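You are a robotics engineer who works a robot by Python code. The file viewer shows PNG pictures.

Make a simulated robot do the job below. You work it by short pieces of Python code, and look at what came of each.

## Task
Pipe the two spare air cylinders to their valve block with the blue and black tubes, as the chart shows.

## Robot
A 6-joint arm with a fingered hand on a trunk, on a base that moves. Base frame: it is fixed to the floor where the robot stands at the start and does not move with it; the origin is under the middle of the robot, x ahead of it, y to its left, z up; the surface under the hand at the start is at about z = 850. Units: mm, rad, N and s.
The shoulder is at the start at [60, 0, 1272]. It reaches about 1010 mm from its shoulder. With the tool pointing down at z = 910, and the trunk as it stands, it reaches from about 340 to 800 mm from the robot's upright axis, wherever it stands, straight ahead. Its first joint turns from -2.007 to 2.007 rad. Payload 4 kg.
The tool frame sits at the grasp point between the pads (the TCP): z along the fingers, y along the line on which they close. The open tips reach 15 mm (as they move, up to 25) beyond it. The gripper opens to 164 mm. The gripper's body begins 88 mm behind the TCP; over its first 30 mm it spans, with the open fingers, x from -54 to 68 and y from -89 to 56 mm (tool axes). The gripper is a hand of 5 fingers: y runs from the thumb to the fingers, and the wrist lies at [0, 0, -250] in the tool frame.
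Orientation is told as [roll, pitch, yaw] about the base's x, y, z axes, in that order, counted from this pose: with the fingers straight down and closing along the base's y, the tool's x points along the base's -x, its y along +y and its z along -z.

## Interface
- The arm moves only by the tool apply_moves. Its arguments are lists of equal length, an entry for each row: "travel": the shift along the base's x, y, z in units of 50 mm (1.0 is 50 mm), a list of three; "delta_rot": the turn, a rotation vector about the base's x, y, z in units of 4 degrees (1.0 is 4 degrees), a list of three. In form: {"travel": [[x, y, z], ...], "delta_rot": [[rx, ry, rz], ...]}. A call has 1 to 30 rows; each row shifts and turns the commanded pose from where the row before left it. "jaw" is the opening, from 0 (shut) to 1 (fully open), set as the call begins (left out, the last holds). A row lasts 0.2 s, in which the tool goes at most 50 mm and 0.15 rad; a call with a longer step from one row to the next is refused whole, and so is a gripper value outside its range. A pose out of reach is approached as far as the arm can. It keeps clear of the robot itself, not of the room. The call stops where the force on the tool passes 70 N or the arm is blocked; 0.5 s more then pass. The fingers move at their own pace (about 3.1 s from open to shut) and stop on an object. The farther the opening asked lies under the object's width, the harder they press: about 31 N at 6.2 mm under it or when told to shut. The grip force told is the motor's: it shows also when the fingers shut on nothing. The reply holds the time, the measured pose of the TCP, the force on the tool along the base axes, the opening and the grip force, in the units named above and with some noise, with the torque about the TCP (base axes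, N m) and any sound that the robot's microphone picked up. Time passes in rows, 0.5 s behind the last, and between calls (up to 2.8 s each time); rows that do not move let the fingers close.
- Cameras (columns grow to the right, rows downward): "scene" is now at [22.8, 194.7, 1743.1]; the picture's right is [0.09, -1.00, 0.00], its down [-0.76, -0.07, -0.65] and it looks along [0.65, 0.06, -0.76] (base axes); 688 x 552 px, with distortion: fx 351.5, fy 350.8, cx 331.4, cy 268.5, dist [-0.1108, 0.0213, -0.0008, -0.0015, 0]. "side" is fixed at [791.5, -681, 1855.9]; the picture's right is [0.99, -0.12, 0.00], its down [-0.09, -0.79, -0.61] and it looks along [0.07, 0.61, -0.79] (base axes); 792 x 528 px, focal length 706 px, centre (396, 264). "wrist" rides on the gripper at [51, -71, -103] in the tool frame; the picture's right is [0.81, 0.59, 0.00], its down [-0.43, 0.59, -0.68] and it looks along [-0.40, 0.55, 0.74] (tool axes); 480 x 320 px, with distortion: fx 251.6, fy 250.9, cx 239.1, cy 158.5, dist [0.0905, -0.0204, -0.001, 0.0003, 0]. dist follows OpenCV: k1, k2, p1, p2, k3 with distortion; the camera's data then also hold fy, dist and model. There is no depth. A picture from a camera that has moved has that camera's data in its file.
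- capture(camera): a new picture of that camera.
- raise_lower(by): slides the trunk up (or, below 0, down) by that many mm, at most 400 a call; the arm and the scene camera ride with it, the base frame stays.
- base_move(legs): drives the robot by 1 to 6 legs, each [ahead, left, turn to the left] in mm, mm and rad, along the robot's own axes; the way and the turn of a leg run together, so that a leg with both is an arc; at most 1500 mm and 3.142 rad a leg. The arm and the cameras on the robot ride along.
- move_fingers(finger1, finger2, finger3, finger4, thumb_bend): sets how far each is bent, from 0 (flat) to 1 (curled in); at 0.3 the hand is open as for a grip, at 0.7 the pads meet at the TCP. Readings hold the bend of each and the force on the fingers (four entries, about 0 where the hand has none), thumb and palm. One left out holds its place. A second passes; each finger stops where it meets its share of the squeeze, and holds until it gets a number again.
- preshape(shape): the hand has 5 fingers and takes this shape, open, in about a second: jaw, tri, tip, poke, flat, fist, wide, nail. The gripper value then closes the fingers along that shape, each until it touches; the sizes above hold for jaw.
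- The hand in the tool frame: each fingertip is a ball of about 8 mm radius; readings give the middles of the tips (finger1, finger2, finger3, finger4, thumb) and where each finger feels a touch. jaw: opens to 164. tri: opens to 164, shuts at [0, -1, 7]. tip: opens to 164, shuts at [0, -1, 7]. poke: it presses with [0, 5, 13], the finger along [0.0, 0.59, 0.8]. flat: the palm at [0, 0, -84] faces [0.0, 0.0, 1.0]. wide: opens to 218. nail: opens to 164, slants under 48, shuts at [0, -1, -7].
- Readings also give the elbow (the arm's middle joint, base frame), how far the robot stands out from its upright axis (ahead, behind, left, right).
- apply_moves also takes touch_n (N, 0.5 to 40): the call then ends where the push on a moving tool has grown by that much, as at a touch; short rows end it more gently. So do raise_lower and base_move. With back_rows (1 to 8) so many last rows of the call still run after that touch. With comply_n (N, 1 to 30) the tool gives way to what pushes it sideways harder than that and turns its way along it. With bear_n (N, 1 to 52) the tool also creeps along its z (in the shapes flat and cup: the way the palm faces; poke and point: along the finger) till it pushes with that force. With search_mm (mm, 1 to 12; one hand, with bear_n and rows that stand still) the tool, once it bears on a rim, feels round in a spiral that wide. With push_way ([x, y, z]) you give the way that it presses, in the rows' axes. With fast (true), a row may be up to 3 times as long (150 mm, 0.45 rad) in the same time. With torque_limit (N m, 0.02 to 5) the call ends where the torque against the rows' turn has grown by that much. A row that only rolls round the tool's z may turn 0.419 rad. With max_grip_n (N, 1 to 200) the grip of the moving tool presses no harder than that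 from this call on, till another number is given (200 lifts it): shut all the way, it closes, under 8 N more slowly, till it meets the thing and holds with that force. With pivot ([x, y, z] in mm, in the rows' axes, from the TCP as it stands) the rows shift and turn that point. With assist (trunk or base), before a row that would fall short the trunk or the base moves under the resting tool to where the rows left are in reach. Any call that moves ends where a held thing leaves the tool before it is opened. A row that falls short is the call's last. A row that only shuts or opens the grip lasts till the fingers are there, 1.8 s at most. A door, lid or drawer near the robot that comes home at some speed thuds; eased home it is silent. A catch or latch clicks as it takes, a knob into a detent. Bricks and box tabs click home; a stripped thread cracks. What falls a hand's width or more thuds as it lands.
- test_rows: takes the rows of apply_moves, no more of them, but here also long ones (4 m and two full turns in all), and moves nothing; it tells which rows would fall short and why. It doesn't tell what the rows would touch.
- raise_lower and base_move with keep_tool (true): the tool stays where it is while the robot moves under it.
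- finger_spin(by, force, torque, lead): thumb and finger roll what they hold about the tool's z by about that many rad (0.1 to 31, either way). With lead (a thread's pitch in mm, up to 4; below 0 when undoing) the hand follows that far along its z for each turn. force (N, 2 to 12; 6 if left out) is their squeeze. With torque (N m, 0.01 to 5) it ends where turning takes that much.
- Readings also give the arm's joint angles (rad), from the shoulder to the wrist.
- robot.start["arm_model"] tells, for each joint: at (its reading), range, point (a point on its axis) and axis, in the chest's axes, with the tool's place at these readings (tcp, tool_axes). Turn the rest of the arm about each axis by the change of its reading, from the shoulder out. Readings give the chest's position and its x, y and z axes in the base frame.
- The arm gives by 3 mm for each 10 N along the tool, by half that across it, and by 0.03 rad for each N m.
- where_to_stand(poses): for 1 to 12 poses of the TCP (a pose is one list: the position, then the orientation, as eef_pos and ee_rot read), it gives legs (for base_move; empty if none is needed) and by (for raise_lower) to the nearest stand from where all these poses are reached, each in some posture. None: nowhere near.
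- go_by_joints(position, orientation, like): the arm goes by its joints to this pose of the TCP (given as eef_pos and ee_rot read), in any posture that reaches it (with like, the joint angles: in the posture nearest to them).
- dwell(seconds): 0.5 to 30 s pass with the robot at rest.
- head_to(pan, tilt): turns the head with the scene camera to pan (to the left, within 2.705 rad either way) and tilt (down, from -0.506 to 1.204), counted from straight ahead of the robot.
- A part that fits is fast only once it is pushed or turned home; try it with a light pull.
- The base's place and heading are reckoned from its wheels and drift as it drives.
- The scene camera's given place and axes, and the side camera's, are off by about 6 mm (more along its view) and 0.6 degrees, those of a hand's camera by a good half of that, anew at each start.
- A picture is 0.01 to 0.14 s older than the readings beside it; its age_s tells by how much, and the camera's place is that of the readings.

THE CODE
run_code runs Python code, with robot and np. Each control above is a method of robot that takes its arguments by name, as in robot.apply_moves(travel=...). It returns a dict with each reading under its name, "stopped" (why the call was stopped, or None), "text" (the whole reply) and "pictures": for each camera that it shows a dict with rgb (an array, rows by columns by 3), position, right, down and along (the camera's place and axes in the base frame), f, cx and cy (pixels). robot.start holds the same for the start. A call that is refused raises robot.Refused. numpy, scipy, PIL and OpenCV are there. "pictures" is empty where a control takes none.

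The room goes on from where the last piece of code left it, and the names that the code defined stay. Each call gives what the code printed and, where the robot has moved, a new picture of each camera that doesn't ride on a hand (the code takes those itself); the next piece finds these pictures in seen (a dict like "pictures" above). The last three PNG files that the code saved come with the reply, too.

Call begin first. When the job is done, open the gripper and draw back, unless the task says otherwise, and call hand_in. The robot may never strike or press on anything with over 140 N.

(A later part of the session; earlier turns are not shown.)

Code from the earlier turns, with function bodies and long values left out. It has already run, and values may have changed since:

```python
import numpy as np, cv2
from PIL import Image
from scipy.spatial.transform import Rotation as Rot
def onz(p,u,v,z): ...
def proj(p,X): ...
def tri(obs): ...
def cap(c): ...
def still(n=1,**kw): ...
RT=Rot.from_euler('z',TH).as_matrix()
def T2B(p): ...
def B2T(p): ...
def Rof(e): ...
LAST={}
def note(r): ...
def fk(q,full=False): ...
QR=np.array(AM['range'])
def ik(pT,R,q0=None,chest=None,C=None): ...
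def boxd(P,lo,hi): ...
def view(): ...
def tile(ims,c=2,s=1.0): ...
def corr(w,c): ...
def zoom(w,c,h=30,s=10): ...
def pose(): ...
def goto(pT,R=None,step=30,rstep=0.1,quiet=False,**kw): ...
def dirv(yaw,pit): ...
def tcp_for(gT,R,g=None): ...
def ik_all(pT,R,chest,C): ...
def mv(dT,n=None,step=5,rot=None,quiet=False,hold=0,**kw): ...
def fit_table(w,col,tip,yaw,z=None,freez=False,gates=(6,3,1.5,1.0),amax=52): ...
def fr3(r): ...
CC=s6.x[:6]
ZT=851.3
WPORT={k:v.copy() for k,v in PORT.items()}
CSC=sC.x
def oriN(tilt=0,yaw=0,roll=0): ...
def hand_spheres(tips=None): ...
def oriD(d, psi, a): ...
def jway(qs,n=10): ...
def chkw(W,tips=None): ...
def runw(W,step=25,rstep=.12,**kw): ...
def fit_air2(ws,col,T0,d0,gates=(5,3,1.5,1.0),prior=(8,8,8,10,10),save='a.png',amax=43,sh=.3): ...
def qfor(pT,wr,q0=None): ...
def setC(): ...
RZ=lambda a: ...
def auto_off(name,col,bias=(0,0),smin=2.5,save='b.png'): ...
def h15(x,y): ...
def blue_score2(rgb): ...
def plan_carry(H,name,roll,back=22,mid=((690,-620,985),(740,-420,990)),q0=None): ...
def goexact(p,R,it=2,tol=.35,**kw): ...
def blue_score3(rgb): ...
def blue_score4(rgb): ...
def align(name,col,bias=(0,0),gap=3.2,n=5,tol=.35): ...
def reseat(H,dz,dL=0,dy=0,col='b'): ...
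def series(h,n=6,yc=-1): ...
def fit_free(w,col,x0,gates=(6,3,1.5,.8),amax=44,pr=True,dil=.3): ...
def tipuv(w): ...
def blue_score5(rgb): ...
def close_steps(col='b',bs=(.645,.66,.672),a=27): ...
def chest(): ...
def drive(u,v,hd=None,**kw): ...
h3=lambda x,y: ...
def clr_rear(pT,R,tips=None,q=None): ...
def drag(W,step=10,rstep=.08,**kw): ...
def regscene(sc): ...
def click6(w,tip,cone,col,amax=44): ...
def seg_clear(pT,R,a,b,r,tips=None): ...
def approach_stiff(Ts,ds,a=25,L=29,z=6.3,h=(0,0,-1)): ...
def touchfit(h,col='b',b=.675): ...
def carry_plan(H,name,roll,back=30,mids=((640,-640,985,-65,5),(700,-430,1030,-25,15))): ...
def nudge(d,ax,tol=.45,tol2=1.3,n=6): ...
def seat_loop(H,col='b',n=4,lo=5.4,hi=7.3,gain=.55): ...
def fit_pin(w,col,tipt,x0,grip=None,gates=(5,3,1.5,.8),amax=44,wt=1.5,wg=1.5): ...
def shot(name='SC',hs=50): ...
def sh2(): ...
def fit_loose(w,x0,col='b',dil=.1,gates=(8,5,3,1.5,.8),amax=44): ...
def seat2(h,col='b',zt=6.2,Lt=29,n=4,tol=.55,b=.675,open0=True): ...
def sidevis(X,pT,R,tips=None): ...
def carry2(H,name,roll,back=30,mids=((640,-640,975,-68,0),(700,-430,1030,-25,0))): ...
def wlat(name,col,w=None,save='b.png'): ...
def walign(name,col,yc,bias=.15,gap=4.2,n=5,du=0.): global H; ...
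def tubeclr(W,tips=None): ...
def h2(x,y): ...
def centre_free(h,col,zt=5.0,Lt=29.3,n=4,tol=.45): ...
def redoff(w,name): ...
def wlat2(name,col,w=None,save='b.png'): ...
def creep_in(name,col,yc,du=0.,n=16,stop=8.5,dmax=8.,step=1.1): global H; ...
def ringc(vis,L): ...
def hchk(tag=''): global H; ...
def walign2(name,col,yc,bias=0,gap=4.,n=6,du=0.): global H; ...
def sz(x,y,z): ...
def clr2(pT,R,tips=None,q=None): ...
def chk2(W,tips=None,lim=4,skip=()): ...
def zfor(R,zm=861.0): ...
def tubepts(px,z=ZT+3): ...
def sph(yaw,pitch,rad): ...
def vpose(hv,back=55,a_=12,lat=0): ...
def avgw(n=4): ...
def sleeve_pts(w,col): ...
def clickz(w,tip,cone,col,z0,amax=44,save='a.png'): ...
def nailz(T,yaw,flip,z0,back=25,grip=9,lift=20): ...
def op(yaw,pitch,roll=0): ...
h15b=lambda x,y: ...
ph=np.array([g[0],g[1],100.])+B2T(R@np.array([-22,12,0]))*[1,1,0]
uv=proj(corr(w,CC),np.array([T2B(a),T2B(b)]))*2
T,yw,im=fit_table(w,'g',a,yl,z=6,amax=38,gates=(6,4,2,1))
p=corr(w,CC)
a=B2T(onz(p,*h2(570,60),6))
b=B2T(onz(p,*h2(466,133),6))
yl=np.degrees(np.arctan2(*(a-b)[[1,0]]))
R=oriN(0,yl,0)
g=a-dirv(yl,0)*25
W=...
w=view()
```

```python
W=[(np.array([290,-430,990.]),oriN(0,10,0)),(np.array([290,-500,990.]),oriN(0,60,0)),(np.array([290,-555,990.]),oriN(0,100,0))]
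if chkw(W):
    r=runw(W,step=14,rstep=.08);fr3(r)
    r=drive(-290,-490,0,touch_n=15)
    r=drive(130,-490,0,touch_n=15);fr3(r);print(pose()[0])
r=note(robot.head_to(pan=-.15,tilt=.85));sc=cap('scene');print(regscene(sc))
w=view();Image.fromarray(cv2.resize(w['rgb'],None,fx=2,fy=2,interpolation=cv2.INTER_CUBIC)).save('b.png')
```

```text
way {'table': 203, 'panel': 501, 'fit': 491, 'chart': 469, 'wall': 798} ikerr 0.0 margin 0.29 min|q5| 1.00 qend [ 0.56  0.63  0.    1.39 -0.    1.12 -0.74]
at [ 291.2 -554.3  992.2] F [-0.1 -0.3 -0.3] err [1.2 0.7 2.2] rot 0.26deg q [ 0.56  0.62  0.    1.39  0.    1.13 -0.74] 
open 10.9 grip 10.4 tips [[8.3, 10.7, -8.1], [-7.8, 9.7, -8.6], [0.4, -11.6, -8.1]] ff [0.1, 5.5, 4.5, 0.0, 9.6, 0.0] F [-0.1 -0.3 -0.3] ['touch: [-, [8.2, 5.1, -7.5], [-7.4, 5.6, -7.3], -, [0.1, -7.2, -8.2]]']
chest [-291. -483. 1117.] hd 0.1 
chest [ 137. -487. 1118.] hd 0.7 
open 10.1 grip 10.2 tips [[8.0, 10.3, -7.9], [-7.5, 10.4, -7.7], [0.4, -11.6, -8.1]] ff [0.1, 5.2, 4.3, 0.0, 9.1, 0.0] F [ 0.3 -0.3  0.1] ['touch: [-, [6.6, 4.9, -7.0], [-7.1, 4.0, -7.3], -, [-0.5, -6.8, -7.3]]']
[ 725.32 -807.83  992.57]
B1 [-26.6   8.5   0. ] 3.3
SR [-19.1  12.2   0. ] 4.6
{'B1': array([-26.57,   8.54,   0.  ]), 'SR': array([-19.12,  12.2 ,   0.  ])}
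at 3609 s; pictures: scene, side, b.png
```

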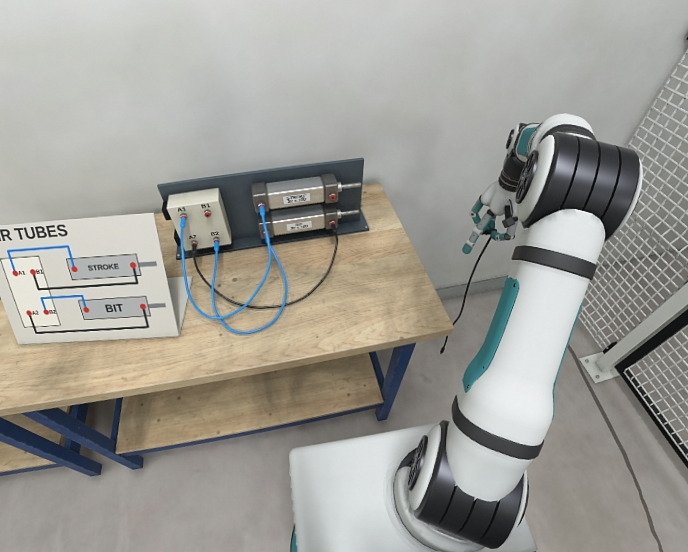

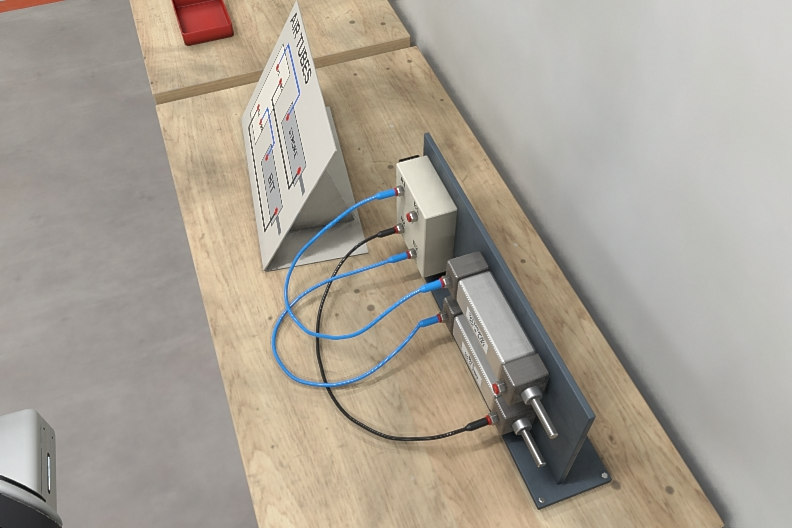

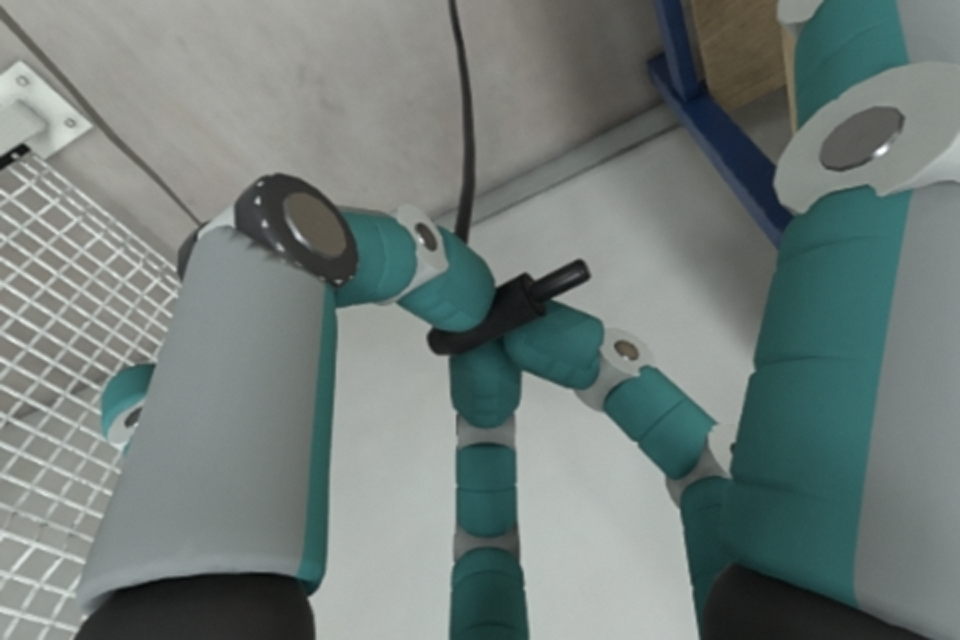

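```python
OFF=np.array([-22.5,9.,0]);PORT={k:WPORT[k]+OFF for k in WPORT};SK=[PORT['SR']]
W=[(np.array([740,-740,1000.]),oriN(0,102,0)),(np.array([735,-650,1010.]),oriN(0,104,0)),(np.array([695,-520,1010.]),oriN(0,106,0)),(np.array([645,-390,985.]),oriN(0,106,-4)),(np.array([600,-280,940.]),oriN(0,105,-8)),(np.array([583,-225,905.]),oriN(0,103,-10))]
if chkw(W):
    r=drag(W,step=12,rstep=.06);fr3(r)
r=note(robot.head_to(pan=-.3,tilt=.95))
```

```text
way {'table': 35, 'panel': 154, 'fit': 187, 'chart': 170, 'wall': 384} ikerr 0.0 margin 0.30 min|q5| 0.52 qend [-0.62  0.31  0.    2.16 -0.14  0.52  0.52]
at [ 739.5 -740.6  998.9] F [ 0.1 -0.1 -0.9] err [-0.5 -0.6 -1.1] rot 0.20deg q [ 0.45  0.56  0.    1.47  0.    1.11 -0.65] 
   ff [0.0, 5.2, 4.8, 0.1, 9.3, 0.1]
at [ 736.8 -648.3 1009.3] F [-0.3 -0.5  0. ] err [ 1.8  1.7 -0.7] rot 0.34deg q [ 0.31  0.45  0.    1.61 -0.    1.07 -0.54] 
   ff [0.1, 5.7, 4.5, 0.0, 9.5, 0.0]
at [ 694.8 -518.3 1012. ] F [-0.7  0.9 -0.9] err [-0.2  1.7  2. ] rot 0.24deg q [ 0.08  0.28  0.    1.86  0.    1.   -0.35] 
   ff [0.1, 5.1, 4.3, 0.0, 9.0, 0.1]
at [ 642.8 -390.1  984.7] F [ 0.1 -0.7  0.5] err [-2.2 -0.1 -0.3] rot 0.60deg q [-0.19  0.18  0.    2.07  0.01  0.83 -0.09] 
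   ff [0.0, 5.3, 4.7, 0.0, 9.2, 0.0]
at [ 600.4 -281.3  941.9] F [ 1.  -0.3  0. ] err [ 0.4 -1.3  1.9] rot 0.18deg q [-0.47  0.21  0.    2.17 -0.05  0.63  0.26] 
   ff [0.0, 5.2, 4.9, 0.0, 9.2, 0.0]
at [ 584.  -224.4  905.6] F [-0.1 -0.2 -0.8] err [1.  0.6 0.6] rot 0.49deg q [-0.61  0.3   0.    2.16 -0.14  0.52  0.5 ] 
   ff [0.0, 5.5, 4.9, 0.0, 9.6, 0.0]
open 10.1 grip 9.5 tips [[7.9, 11.1, -7.6], [-8.6, 10.6, -7.6], [0.6, -11.8, -8.1]] ff [0.0, 5.5, 4.9, 0.0, 9.6, 0.0] F [-0.1 -0.2 -0.8] ['touch: [-, [6.9, 5.1, -6.9], [-7.0, 3.8, -5.6], -, [-0.3, -7.2, -7.4]]']
at 3629 s; pictures: scene, side, a.png
```

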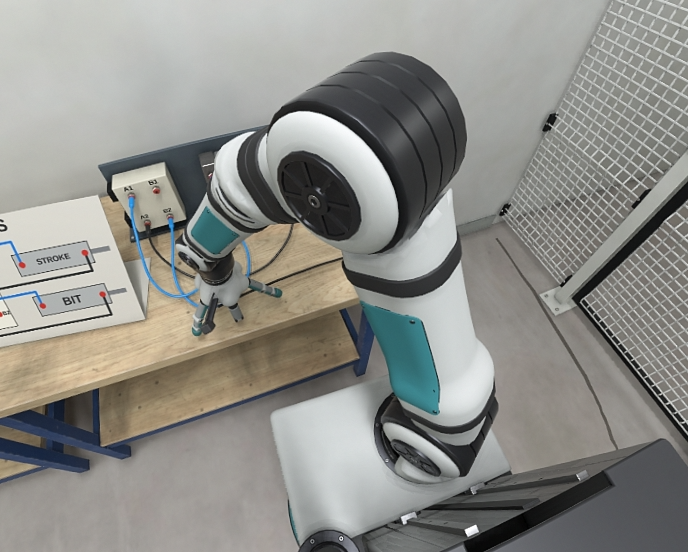

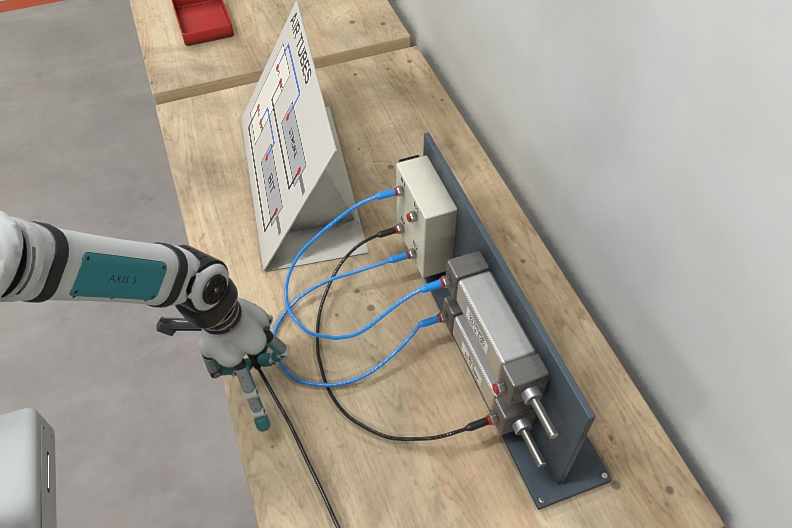

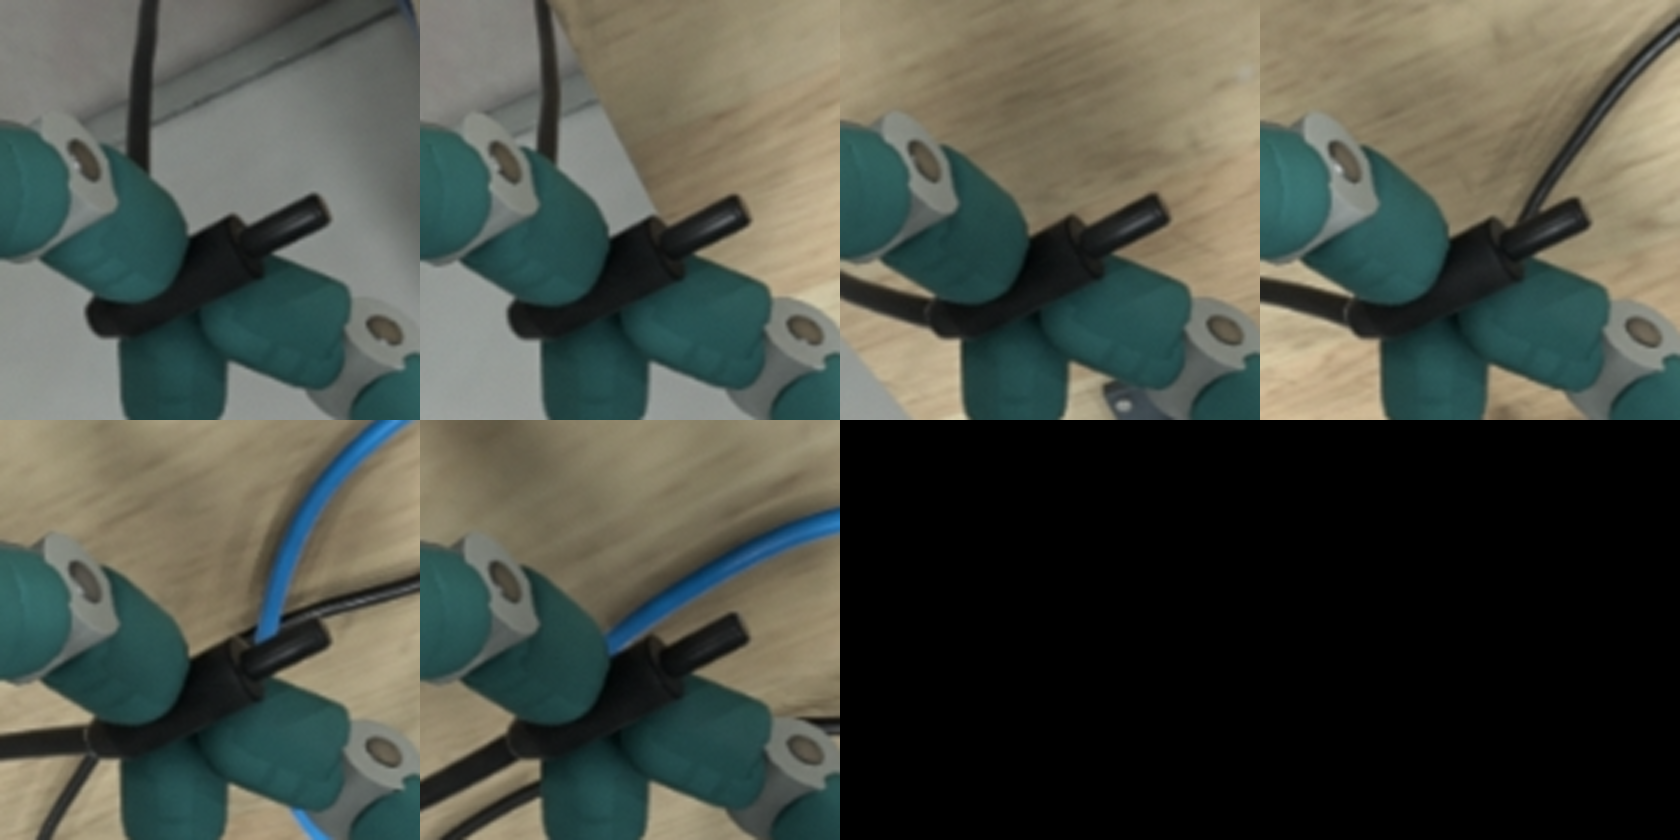

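```python
w=view();p=corr(w,CC);print([B2T(onz(p,*x,865)).round(0) for x in [(250,138),(278,115),(320,98)]])
W=[(np.array([578,-195,888.]),oriN(0,101,-8)),(np.array([576,-174,872.]),oriN(0,100,-5))]
if chkw(W) or 1:
    r=drag(W,step=8,rstep=.05,touch_n=4);fr3(r)
ims=[cap('wrist')]
if not r['stopped']:
    r=note(still(8,jaw=.16));ims.append(cap('wrist'))
    r=note(robot.dwell(seconds=1.5));ims.append(cap('wrist'))
tile(ims,2,1.5).save('b.png')
```

```text
[array([ 616., -227.,  865.]), array([ 605., -203.,  865.]), array([ 603., -175.,  865.])]
way {'table': 5, 'panel': 253, 'fit': 240, 'chart': 125, 'wall': 555} ikerr 0.0 margin 0.43 min|q5| 0.52 qend [-0.69  0.47  0.    2.01 -0.08  0.59  0.59]
at [ 579.8 -195.1  886.6] F [ 1.  -0.7 -0.6] err [ 1.8 -0.1 -1.4] rot 0.41deg q [-0.66  0.39  0.    2.09 -0.12  0.54  0.59] 
   ff [0.0, 5.4, 4.8, 0.0, 9.6, 0.0]
at [ 574.6 -172.8  871.8] F [-0.2 -0.7  0.1] err [-1.4  1.2 -0.2] rot 0.28deg q [-0.7   0.46  0.    2.02 -0.08  0.58  0.6 ] 
   ff [0.0, 5.4, 4.8, 0.0, 9.7, 0.1]
open 10.1 grip 10.1 tips [[7.9, 11.1, -7.6], [-8.6, 10.6, -7.6], [0.6, -11.8, -8.1]] ff [0.0, 5.4, 4.8, 0.0, 9.7, 0.1] F [-0.2 -0.7  0.1] ['touch: [-, [7.1, 5.2, -7.0], [-6.5, 4.0, -6.6], -, [-0.7, -7.9, -7.3]]']
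at 3637 s; pictures: scene, side, a.png, b.png
```

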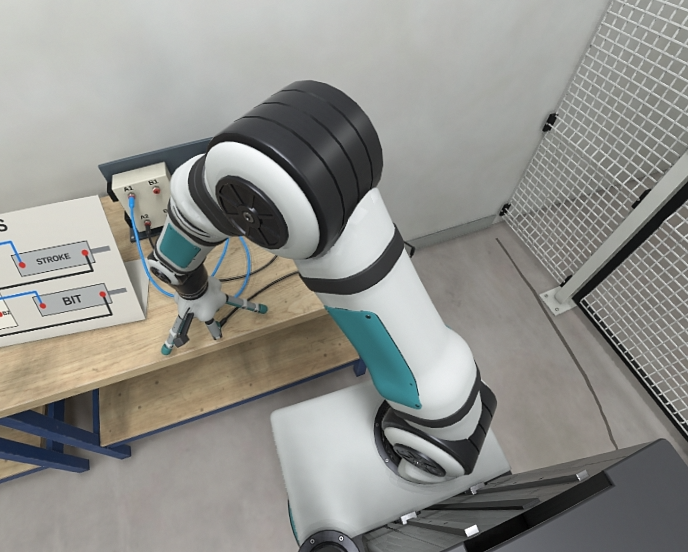

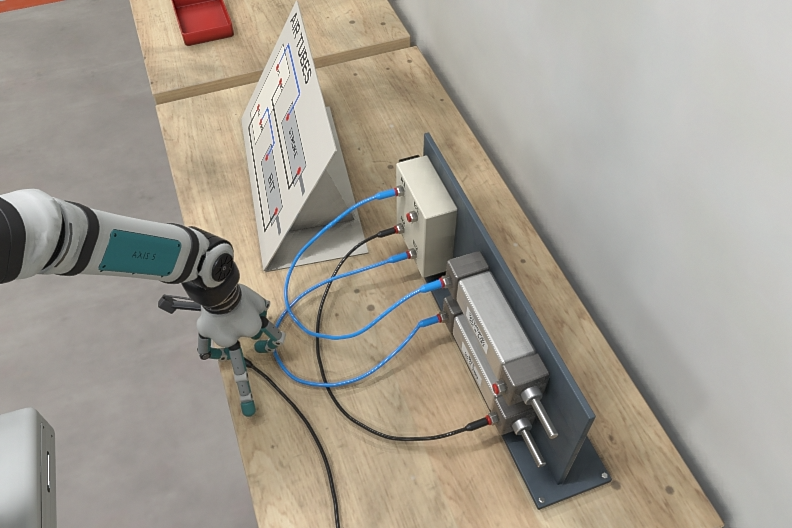

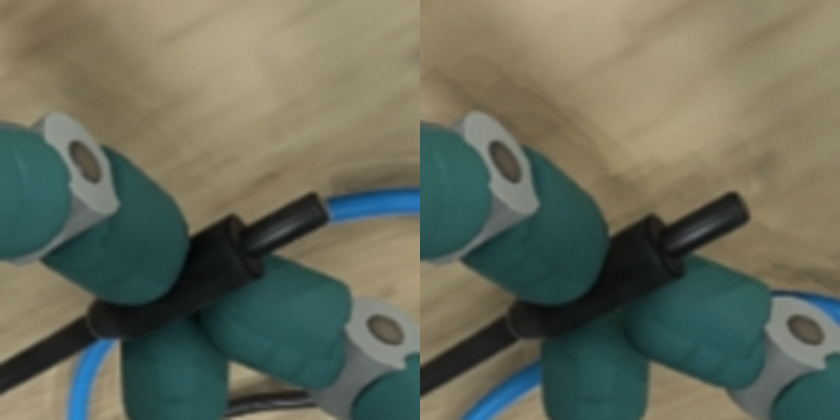

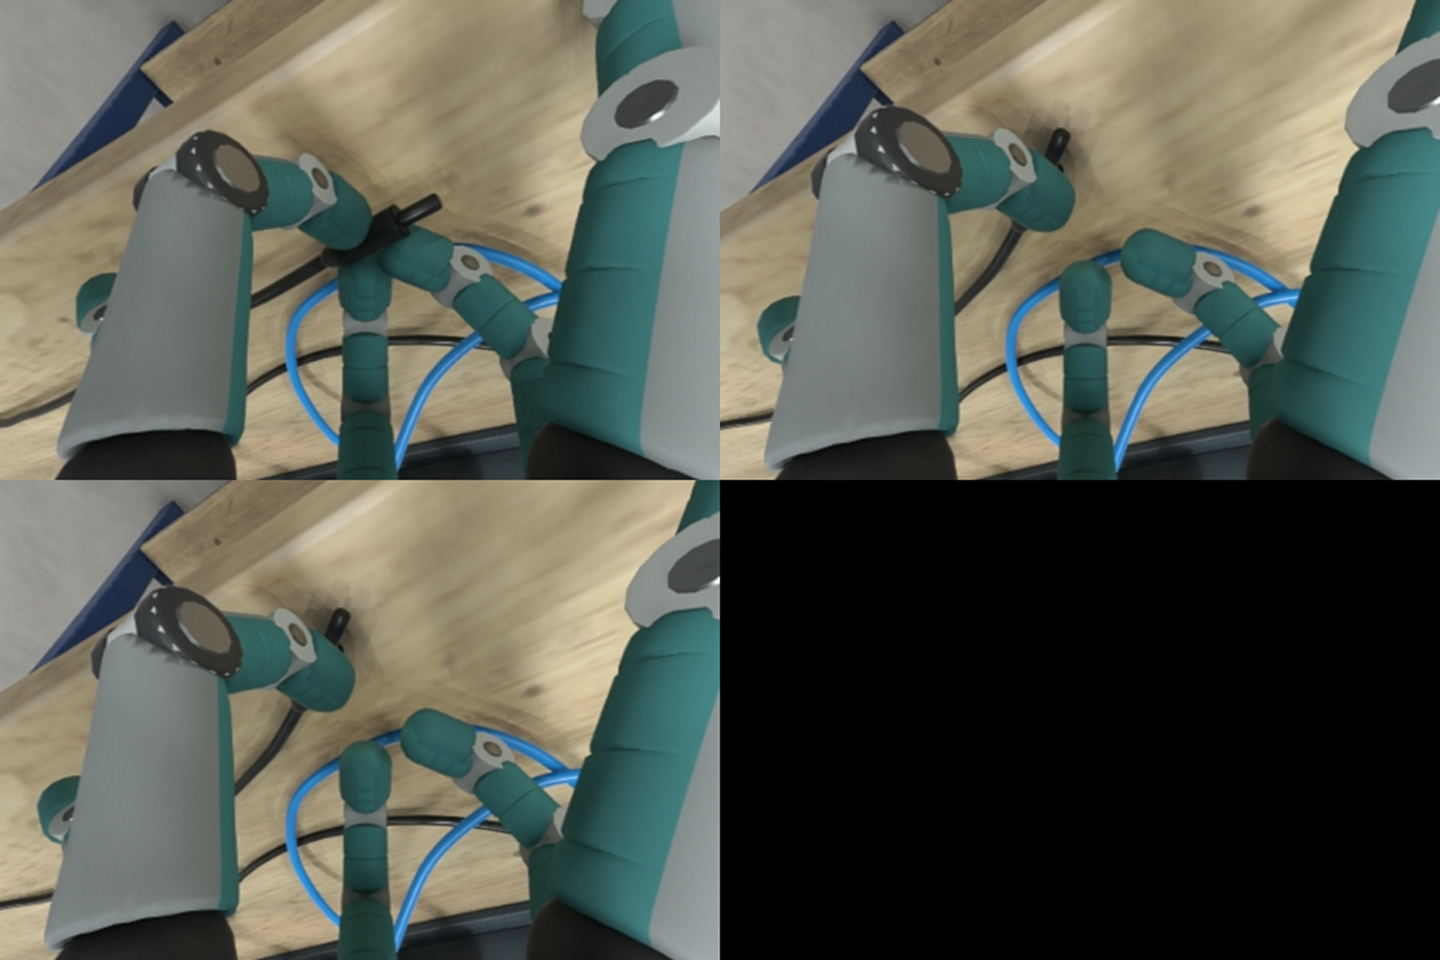

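```python
r=mv([-5,0,50],step=8)
W=[(np.array([540,-150,1000.]),oriN(0,100,0)),(np.array([430,-50,1020.]),oriN(0,110,0))]
if chkw(W): r=runw(W,step=25)
r=note(robot.preshape(shape='jaw'));r=note(still(12,jaw=.25));setC()
W=[(np.array([500,-300,1040.]),oriN(0,50,0)),(np.array([580,-560,1020.]),oriN(0,-20,0)),(np.array([640,-740,960.]),oriN(0,-85,0))]
if chkw(W): r=runw(W,step=30,rstep=.14)
r=note(robot.head_to(pan=-.15,tilt=.9))
w=view();Image.fromarray(cv2.resize(w['rgb'],None,fx=2,fy=2,interpolation=cv2.INTER_CUBIC)).save('b.png')
```

```text
at [ 570.4 -172.6  921.5] F [-0.   0.4  0.4] q [-0.7   0.35  0.    2.03 -0.07  0.68  0.59] 
way {'table': 87, 'panel': 266, 'fit': 256, 'chart': 142, 'wall': 566} ikerr 0.0 margin 0.40 min|q5| 0.75 qend [-1.06  0.26  0.    1.86  0.    1.02  0.72]
at [ 427.1  -50.9 1018.5] F [ 0.4 -0.1  0.3] err [-2.9 -0.9 -1.5] rot 0.31deg q [-1.06  0.26  0.    1.87  0.    1.01  0.73] 
bend [1.0, 0.65, 0.65, 0.56, 0.64] tips [[-20.2, 6.8, -47.7], [9.5, 15.6, 5.9], [-11.2, 14.9, 7.8], [-33.6, -11.1, 7.4], [-0.5, -20.0, 7.3]] ff [0.0, 0.0, 0.0, 0.1, 0.1, 0.0] grip 0.1 open 47.7
way {'table': 97, 'panel': 237, 'fit': 288, 'chart': 245, 'wall': 452} ikerr 0.0 margin 0.17 min|q5| 0.90 qend [0.53 0.4  0.   1.84 0.   0.91 2.53]
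at [ 642.3 -744.8  961. ] F [-0.3 -0.8  0.3] err [ 2.3 -4.8  1. ] rot 0.29deg q [ 0.54  0.4   0.    1.83 -0.    0.91  2.53]
at 3668 s; pictures: scene, side, b.png
```

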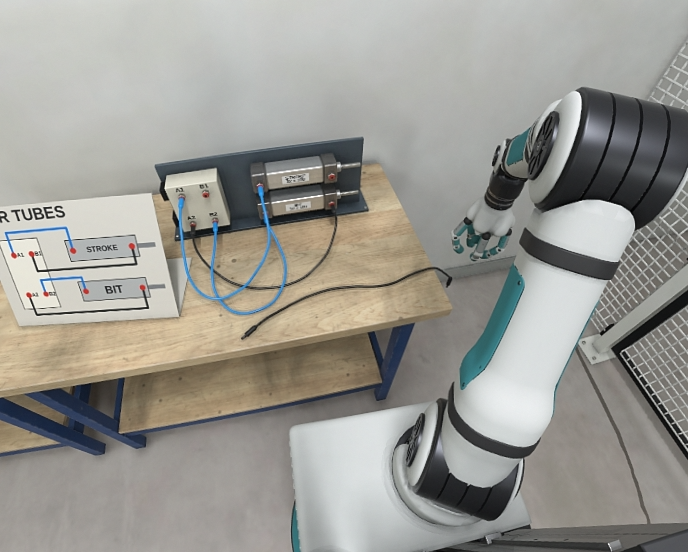

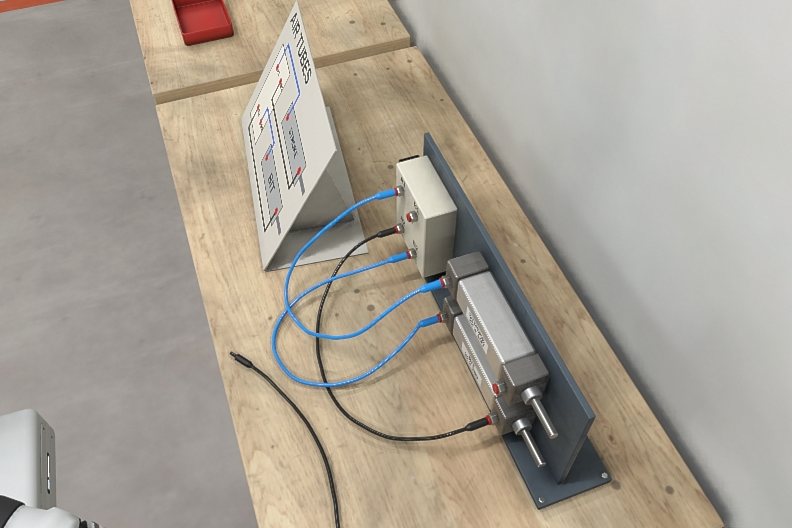

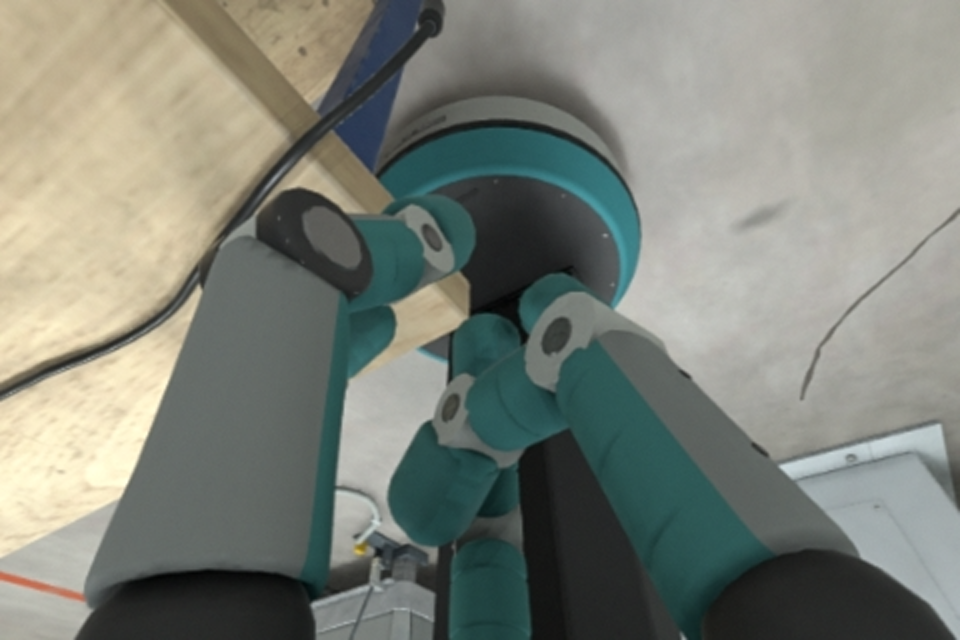

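```python
sc=cap('scene');Image.fromarray(zoom(sc,(435,278),30,12)).save('a.png');w0=w
ps=corr(sc,CSC);p=corr(w,CC)
hg,e=tri([(p,*h2(430,24)),(ps,450,277.5)]);hg=B2T(hg);print(hg,e)
print('edge',[B2T(onz(p,*h2(*x),ZT)).round(0) for x in [(160,5),(290,135),(465,315)]])
W=[(hg+[-10,-45,55],oriN(-25,-90,0))]
print((RT.T@W[0][1]).round(2))
if chkw(W): r=runw(W,step=20,rstep=.1)
w=view();Image.fromarray(cv2.resize(w['rgb'],None,fx=2,fy=2,interpolation=cv2.INTER_CUBIC)).save('b.png')
```

```text
[ 677.8  -736.66  794.05] [0.99, 0.99]
edge [array([ 737., -671.,  851.]), array([ 683., -675.,  851.]), array([ 559., -684.,  851.])]
[[ 0.   -1.   -0.  ]
 [-0.91 -0.    0.42]
 [-0.42 -0.   -0.91]]
way {'table': 60, 'panel': 287, 'fit': 337, 'chart': 673, 'wall': 429} ikerr 0.0 margin 0.26 min|q5| 0.95 qend [0.71 0.87 0.   1.44 0.36 1.16 2.24]
at [ 666.8 -777.   849.8] F [ 0.1 -0.7  0.6] err [-1.1  4.6  0.7] rot 0.42deg q [0.71 0.85 0.   1.46 0.36 1.15 2.24]
at 3671 s; pictures: scene, side, a.png, b.png
```

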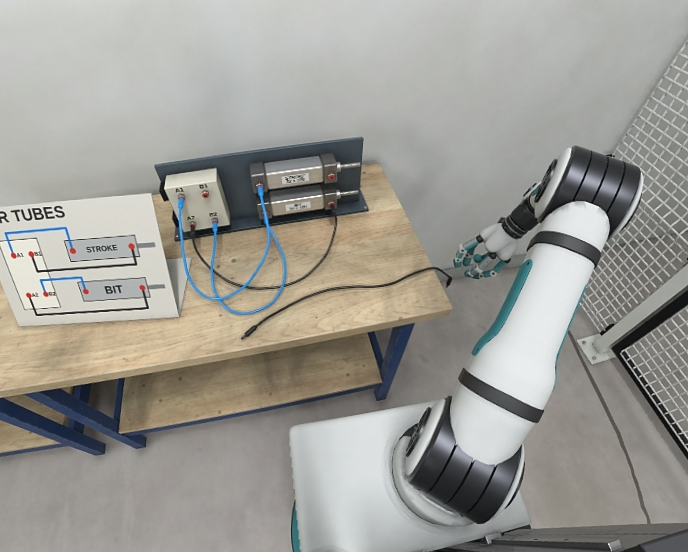

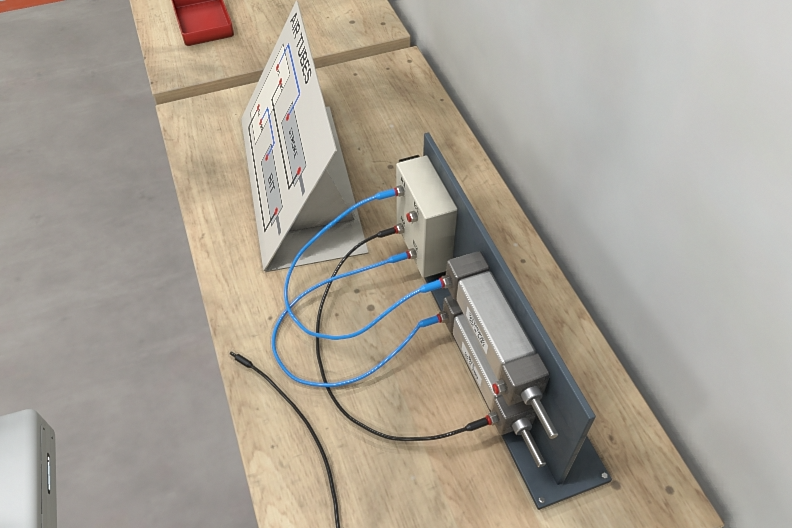

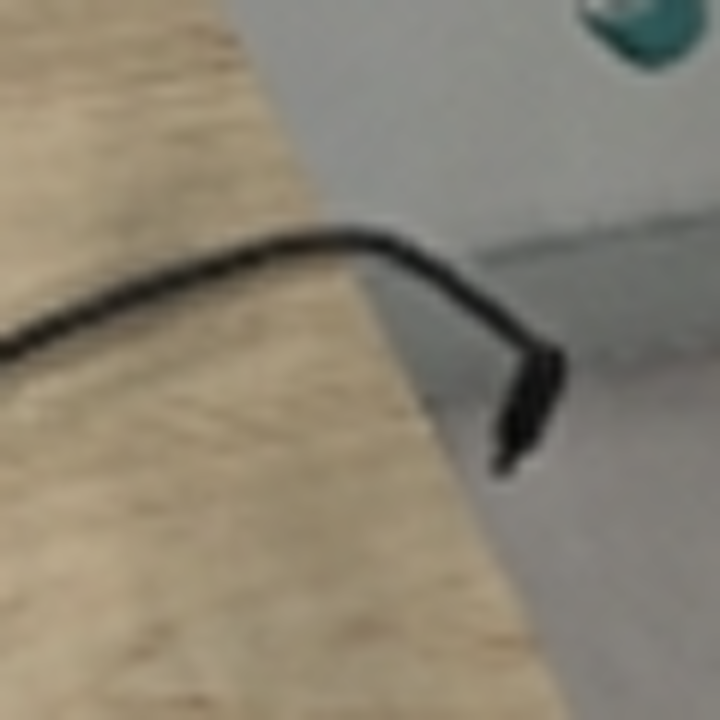

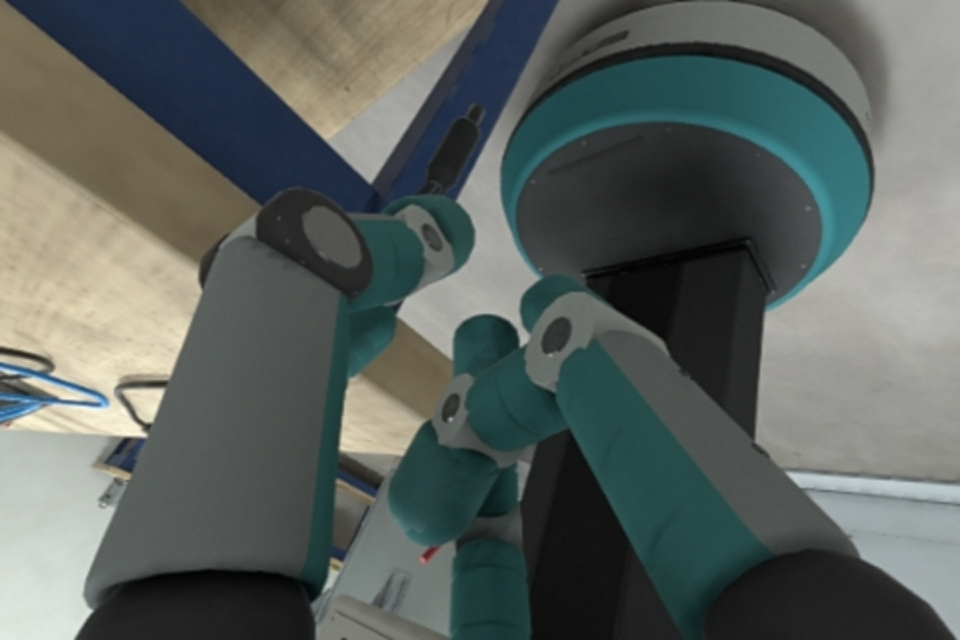

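```python
p=corr(w,CC);tp,e=tri([(p,*h2(477,105)),(ps,446.3,287)]);tp=B2T(tp);hg2,e2=tri([(p,*h2(434,185)),(ps,450,277.5)]);hg2=B2T(hg2);print(tp,e,hg2,e2,np.linalg.norm(tp-hg2))
Ts=tp.copy();ds=(tp-hg2)/np.linalg.norm(tp-hg2);print(ds)
def clr3(pT,R,q=None,tips=None,chs=None):
    S=hand_spheres(tips);P=np.array(pT)+S[:,:3]@(RT.T@R).T;rad=S[:,3]
    if q is not None:
        ch=np.array(LAST['chest position']) if chs is None else chs;C=np.array(LAST['chest axes']).T;pts=fk(q,True)[2];el=B2T(C@pts[3]+ch);wr=B2T(C@pts[5]+ch);P=np.vstack([P,[el+(wr-el)*s for s in np.linspace(0,1,9)]]);rad=np.r_[rad,[65]*9]
    n=dirv(4.2,0)[:2];e_=np.array([-n[1],n[0]]);c0=np.array([549,-684.7]);Q=np.c_[(P[:,:2]-c0)@n,(P[:,:2]-c0)@e_,P[:,2]]
    return dict(top=int((boxd(Q,[0,0,813],[600,1190,ZT])-rad).min()),frame=int((boxd(Q,[30,30,0],[570,1160,813])-rad).min()))
for cu,cv_ in [(137,-487),(137,-620),(60,-600)]:
  ch=T2B([cu,cv_,1118]);C_=np.array(LAST['chest axes']).T
  for psi in (10,25,40):
    R=oriD(ds,psi,16);pg=tcp_for(Ts-ds*29,R,np.array([0,-1.3,6.3]))
    for q in ik_all(pg,R,ch,C_):
        if (np.minimum(q-QR[:,0],QR[:,1]-q)[[0,1,3,4,5,6]]>-.1).all(): print(cu,cv_,psi,q.round(2),clr3(pg,R,q,chs=ch))
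```

```text
[ 677.78 -735.97  749.3 ] [1.17, 1.17] [ 677.72 -735.03  795.53] [0.24, 0.24] 46.242085389770956
[ 0.   -0.02 -1.  ]
137 -487 10 [ 0.89  1.07  0.    2.05 -1.05 -1.28 -1.58] {'top': 12, 'frame': 42}
137 -487 10 [0.89 1.07 0.   2.05 2.09 1.28 1.56] {'top': 12, 'frame': 42}
137 -487 25 [ 0.95  1.1   0.    1.88 -1.41 -1.25 -1.43] {'top': 24, 'frame': 54}
137 -487 25 [0.95 1.1  0.   1.88 1.73 1.26 1.71] {'top': 24, 'frame': 54}
137 -487 40 [ 0.96  1.15  0.    1.68 -1.72 -1.31 -1.27] {'top': 32, 'frame': 60}
137 -487 40 [0.96 1.15 0.   1.68 1.42 1.31 1.87] {'top': 32, 'frame': 60}
137 -620 10 [ 0.59  1.07  0.    2.27 -0.72 -1.44 -1.73] {'top': 12, 'frame': 42}
137 -620 10 [0.59 1.07 0.   2.27 2.43 1.44 1.41] {'top': 12, 'frame': 42}
137 -620 25 [ 0.71  1.06  0.    2.15 -1.11 -1.31 -1.66] {'top': 24, 'frame': 54}
137 -620 25 [0.71 1.06 0.   2.15 2.03 1.31 1.48] {'top': 24, 'frame': 54}
137 -620 40 [ 0.76  1.07  0.    1.99 -1.46 -1.27 -1.51] {'top': 32, 'frame': 60}
137 -620 40 [0.76 1.07 0.   1.99 1.68 1.27 1.63] {'top': 32, 'frame': 60}
60 -600 10 [ 0.52  1.07  0.    2.09 -0.67 -1.3  -1.6 ] {'top': 12, 'frame': 42}
60 -600 10 [0.52 1.07 0.   2.09 2.47 1.3  1.54] {'top': 12, 'frame': 42}
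60 -600 25 [ 0.63  1.08  0.    1.96 -1.07 -1.23 -1.5 ] {'top': 24, 'frame': 54}
60 -600 25 [0.63 1.08 0.   1.96 2.07 1.23 1.64] {'top': 24, 'frame': 54}
60 -600 40 [ 0.68  1.12  0.    1.77 -1.44 -1.24 -1.34] {'top': 32, 'frame': 60}
60 -600 40 [0.68 1.12 0.   1.77 1.7  1.24 1.8 ] {'top': 32, 'frame': 60}
at 3671 s; pictures: none, as the robot has not moved
```

```python
def way3(W,lim=8):
    p0,Ra=B2T(LAST['eef_pos']),Rof(LAST['ee_rot']);q=np.array(LAST['joint angles']);m={};mg=9;em=0;q5=9;ds_=999
    for p_,R_ in W:
        rv=Rot.from_matrix(R_@Ra.T).as_rotvec()
        for s_ in(.25,.5,.75,1):
            pp=p0+(np.array(p_)-p0)*s_;Rr=Rot.from_rotvec(rv*s_).as_matrix()@Ra;q,e=ik(pp,Rr,q);em=max(em,e);mar=np.minimum(q-QR[:,0],QR[:,1]-q);mar[2]=9;mg=min(mg,mar.min());q5=min(q5,abs(q[5]))
            for k,v in clr3(pp,Rr,q).items(): m[k]=min(m.get(k,999),v)
            ds_=min(ds_,tubeclr([(pp,Rr)]))
        p0,Ra=np.array(p_,float),R_
    print('way',m,'tube',ds_,'ikerr %.1f margin %.2f min|q5| %.2f'%(em,mg,q5),q.round(2));return em<1 and mg>.02 and min(m.values())>=lim
TUBE=np.vstack([np.linspace(Ts,hg2,8),np.linspace(hg2,[683,-690,845],8),np.linspace([683,-690,845],[684,-660,860],4)])
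PSI=27;A_=18
def vp(psi,back,dx=0,dy=0,a=None):
    R=oriD(ds,psi,A_ if a is None else a);return tcp_for(Ts-ds*29,R,np.array([dx,dy-1.3,6.3+back])),R
x=vp(PSI,70,dx=14,dy=-4)
q1,e=ik(*x,[.95,1.1,0,1.88,1.73,1.26,1.71]);print(q1.round(2))
qm=qfor([640,-830,850],(1.0,1.15,2.0))
W=jway([LAST['joint angles'],qm,q1])
if way3(W): r=runw(W,step=18,rstep=.1)
r=note(robot.dwell(seconds=1));w1=view();Image.fromarray(cv2.resize(w1['rgb'],None,fx=2,fy=2,interpolation=cv2.INTER_CUBIC)).save('b.png')
print(proj(corr(w1,CC),np.array([T2B(Ts),T2B(hg2)]))*2)
```

```text
[1.08 0.97 0.   1.97 1.54 1.25 1.76]
way {'top': 45, 'frame': 78} tube 43 ikerr 0.0 margin 0.17 min|q5| 1.15 [1.08 0.97 0.   1.97 1.54 1.25 1.76]
at [ 612.  -761.4  816.3] F [-0.3  0.3  0.2] err [-2.5 -0.5  0.7] rot 0.49deg q [1.09 0.97 0.   1.96 1.53 1.24 1.77] 
[[570.91  76.47]
 [469.09 167.63]]
at 3676 s; pictures: scene, side, b.png
```

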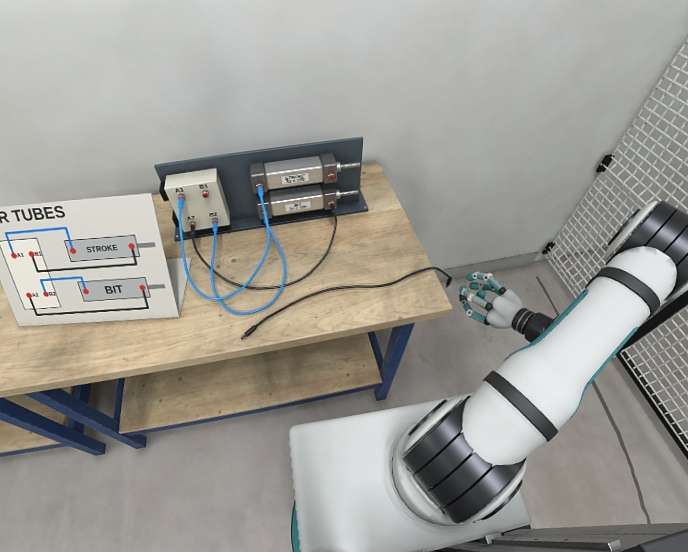

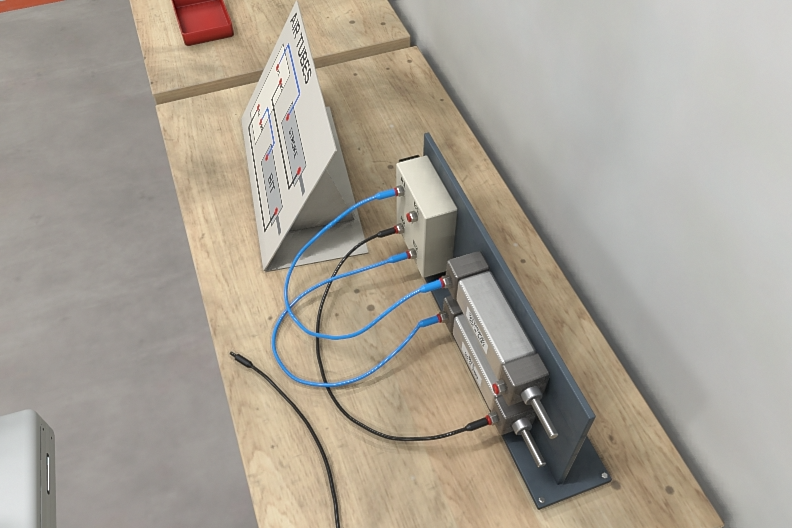

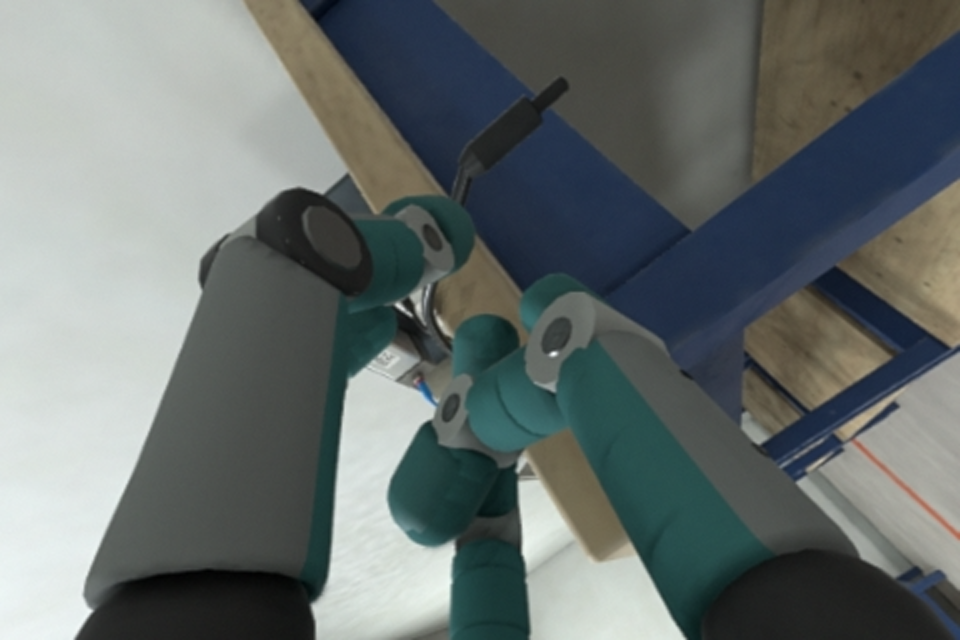

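```python
def edgepts(img,cam,tip,ax,rng=2.5):
    a=img.astype(np.float32);o=cam['position'];out=[]
    def samp(uv): return cv2.remap(a,uv[:,0].astype(np.float32)[None],uv[:,1].astype(np.float32)[None],cv2.INTER_CUBIC)[0]
    C=[]
    for s_,r_ in [(s_,2.86) for s_ in np.arange(1.2,12,.8)]+[(s_,5.83) for s_ in np.arange(15.5,39,.8)]:
        X=tip-ax*s_;n=np.cross(ax,X-o);n/=np.linalg.norm(n)
        for sg in(1,-1): C.append((X+sg*n*r_,sg*n))
    n=np.cross(ax,tip-o);n/=np.linalg.norm(n);m=np.cross(n,ax);ca=abs(ax@(tip-o))/np.linalg.norm(tip-o)
    for l in np.linspace(-1.7,1.7,7): C.append((tip+n*l+ax*2.6*ca/np.sqrt(1-ca**2),ax))
    for l in (-4.7,-4.2,4.2,4.7): C.append((tip-ax*13.89+n*l+ax*3.7*ca/np.sqrt(1-ca**2),ax))
    t=np.arange(-rng-2,rng+2.01,.25)
    for X,d in C:
        u0=proj(cam,X);e=proj(cam,X+d*.5)-u0;e/=np.linalg.norm(e);uv=u0+t[:,None]*e
        if uv.min()<1 or uv[:,0].max()>478 or uv[:,1].max()>318: continue
        P=samp(uv);F=np.c_[P.mean(1),2.2*(P[:,1]-P[:,0]),2.2*(P[:,2]-P[:,1])]
        best=None
        for i in range(8,len(t)-8):
            ci=F[i-8:i-4].mean(0);co=F[i+5:i+9].mean(0)
            if ci[0]>85 or abs(ci[1])>24 or abs(ci[2])>24: continue
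            if co[0]<ci[0]-4 and np.hypot(co[1],co[2])<25: continue
            s=np.linalg.norm(co-ci)*np.exp(-.5*(t[i]/(rng*1.1))**2)
            if best is None or s>best[0]: best=(s,i,ci,co)
        if best is None or best[0]<16: continue
        s,i,ci,co=best;g=(F-ci)@(co-ci)/((co-ci)@(co-ci));k=[j for j in range(i-5,i+5) if g[j]<.5<=g[j+1]]
        if not k: continue
        j=min(k,key=lambda j:abs(j-i));out.append(u0+(t[j]+.25*(.5-g[j])/(g[j+1]-g[j]))*e)
    return np.array(out)
_spn=sleeve_pts
def sleeve_pts(w,col): return np.repeat(w['pts'],2,0) if col=='m' else _spn(w,col)
def air_m(ws,Ts,ds,rngs=(5,3,2),**kw):
    for rg in rngs:
        for w_ in ws: w_['pts']=edgepts(w_.get('rgbf',w_['rgb']),corr(w_,CC),T2B(Ts),T2B(ds),rg)
        Ts,ds=fit_air2(ws,'m',Ts,ds,gates=(max(rg*.8,1.5),1.5,1),**kw)
    return Ts,ds
def viewa(n=3):
    w_=view();ims_=[w_['rgb']]+[cap('wrist')['rgb'] for i in range(n-1)];w_['rgbf']=np.mean(ims_,0);w_['rgb']=w_['rgbf'].round().astype(np.uint8);return w_
w1=viewa();ws=[w1]
for x in [vp(PSI+22,55,dx=14,dy=-6),vp(PSI-8,42,dx=10,dy=-3)]:
    if way3([x]):
        r=runw([x],step=12,rstep=.08);r=note(robot.dwell(seconds=.8));ws.append(viewa())
X,e=tri([(corr(w1,CC),*h2(564,83)),(ps,446.3,287)]);print(B2T(X),e)
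Ts,ds=air_m(ws,Ts,ds,rngs=(6,4,2.5,2))
```

```text
way {'top': 50, 'frame': 83} tube 42 ikerr 0.0 margin 0.02 min|q5| 1.27 [1.03 1.11 0.   1.59 1.17 1.4  1.99]
way {'top': 23, 'frame': 59} tube 31 ikerr 0.0 margin 0.18 min|q5| 1.23 [1.01 0.99 0.   2.05 1.79 1.23 1.66]
at [ 640.1 -744.9  802.5] F [ 0.5 -0.3  1. ] err [ 4.3 -0.2 -0.4] rot 0.48deg q [1.   1.   0.   2.04 1.79 1.23 1.66] 
[ 676.43 -736.13  751.82] [1.19, 1.19]
air: tip [ 675.9 -739.8  753. ] dir [ 0.03  0.03 -1.  ] n [95, 84] shift [ 0.7 -0.5  0.1 -0.7  0.5 -0.1 -0.3]
air: tip [ 675.8 -739.9  753. ] dir [ 0.04  0.04 -1.  ] n [98, 97] shift [ 0.7 -0.5  0.1 -0.7  0.5 -0.1 -0.3]
air: tip [ 675.5 -740.2  753.1] dir [ 0.04  0.04 -1.  ] n [98, 97] shift [ 0.7 -0.4  0.1 -0.7  0.4 -0.1 -0.3]
air: tip [ 675.1 -740.5  753.2] dir [ 0.03  0.04 -1.  ] n [98, 97] shift [ 0.7 -0.3  0.  -0.7  0.4 -0.  -0.3]
at 3679 s; pictures: scene, side, a.png
```

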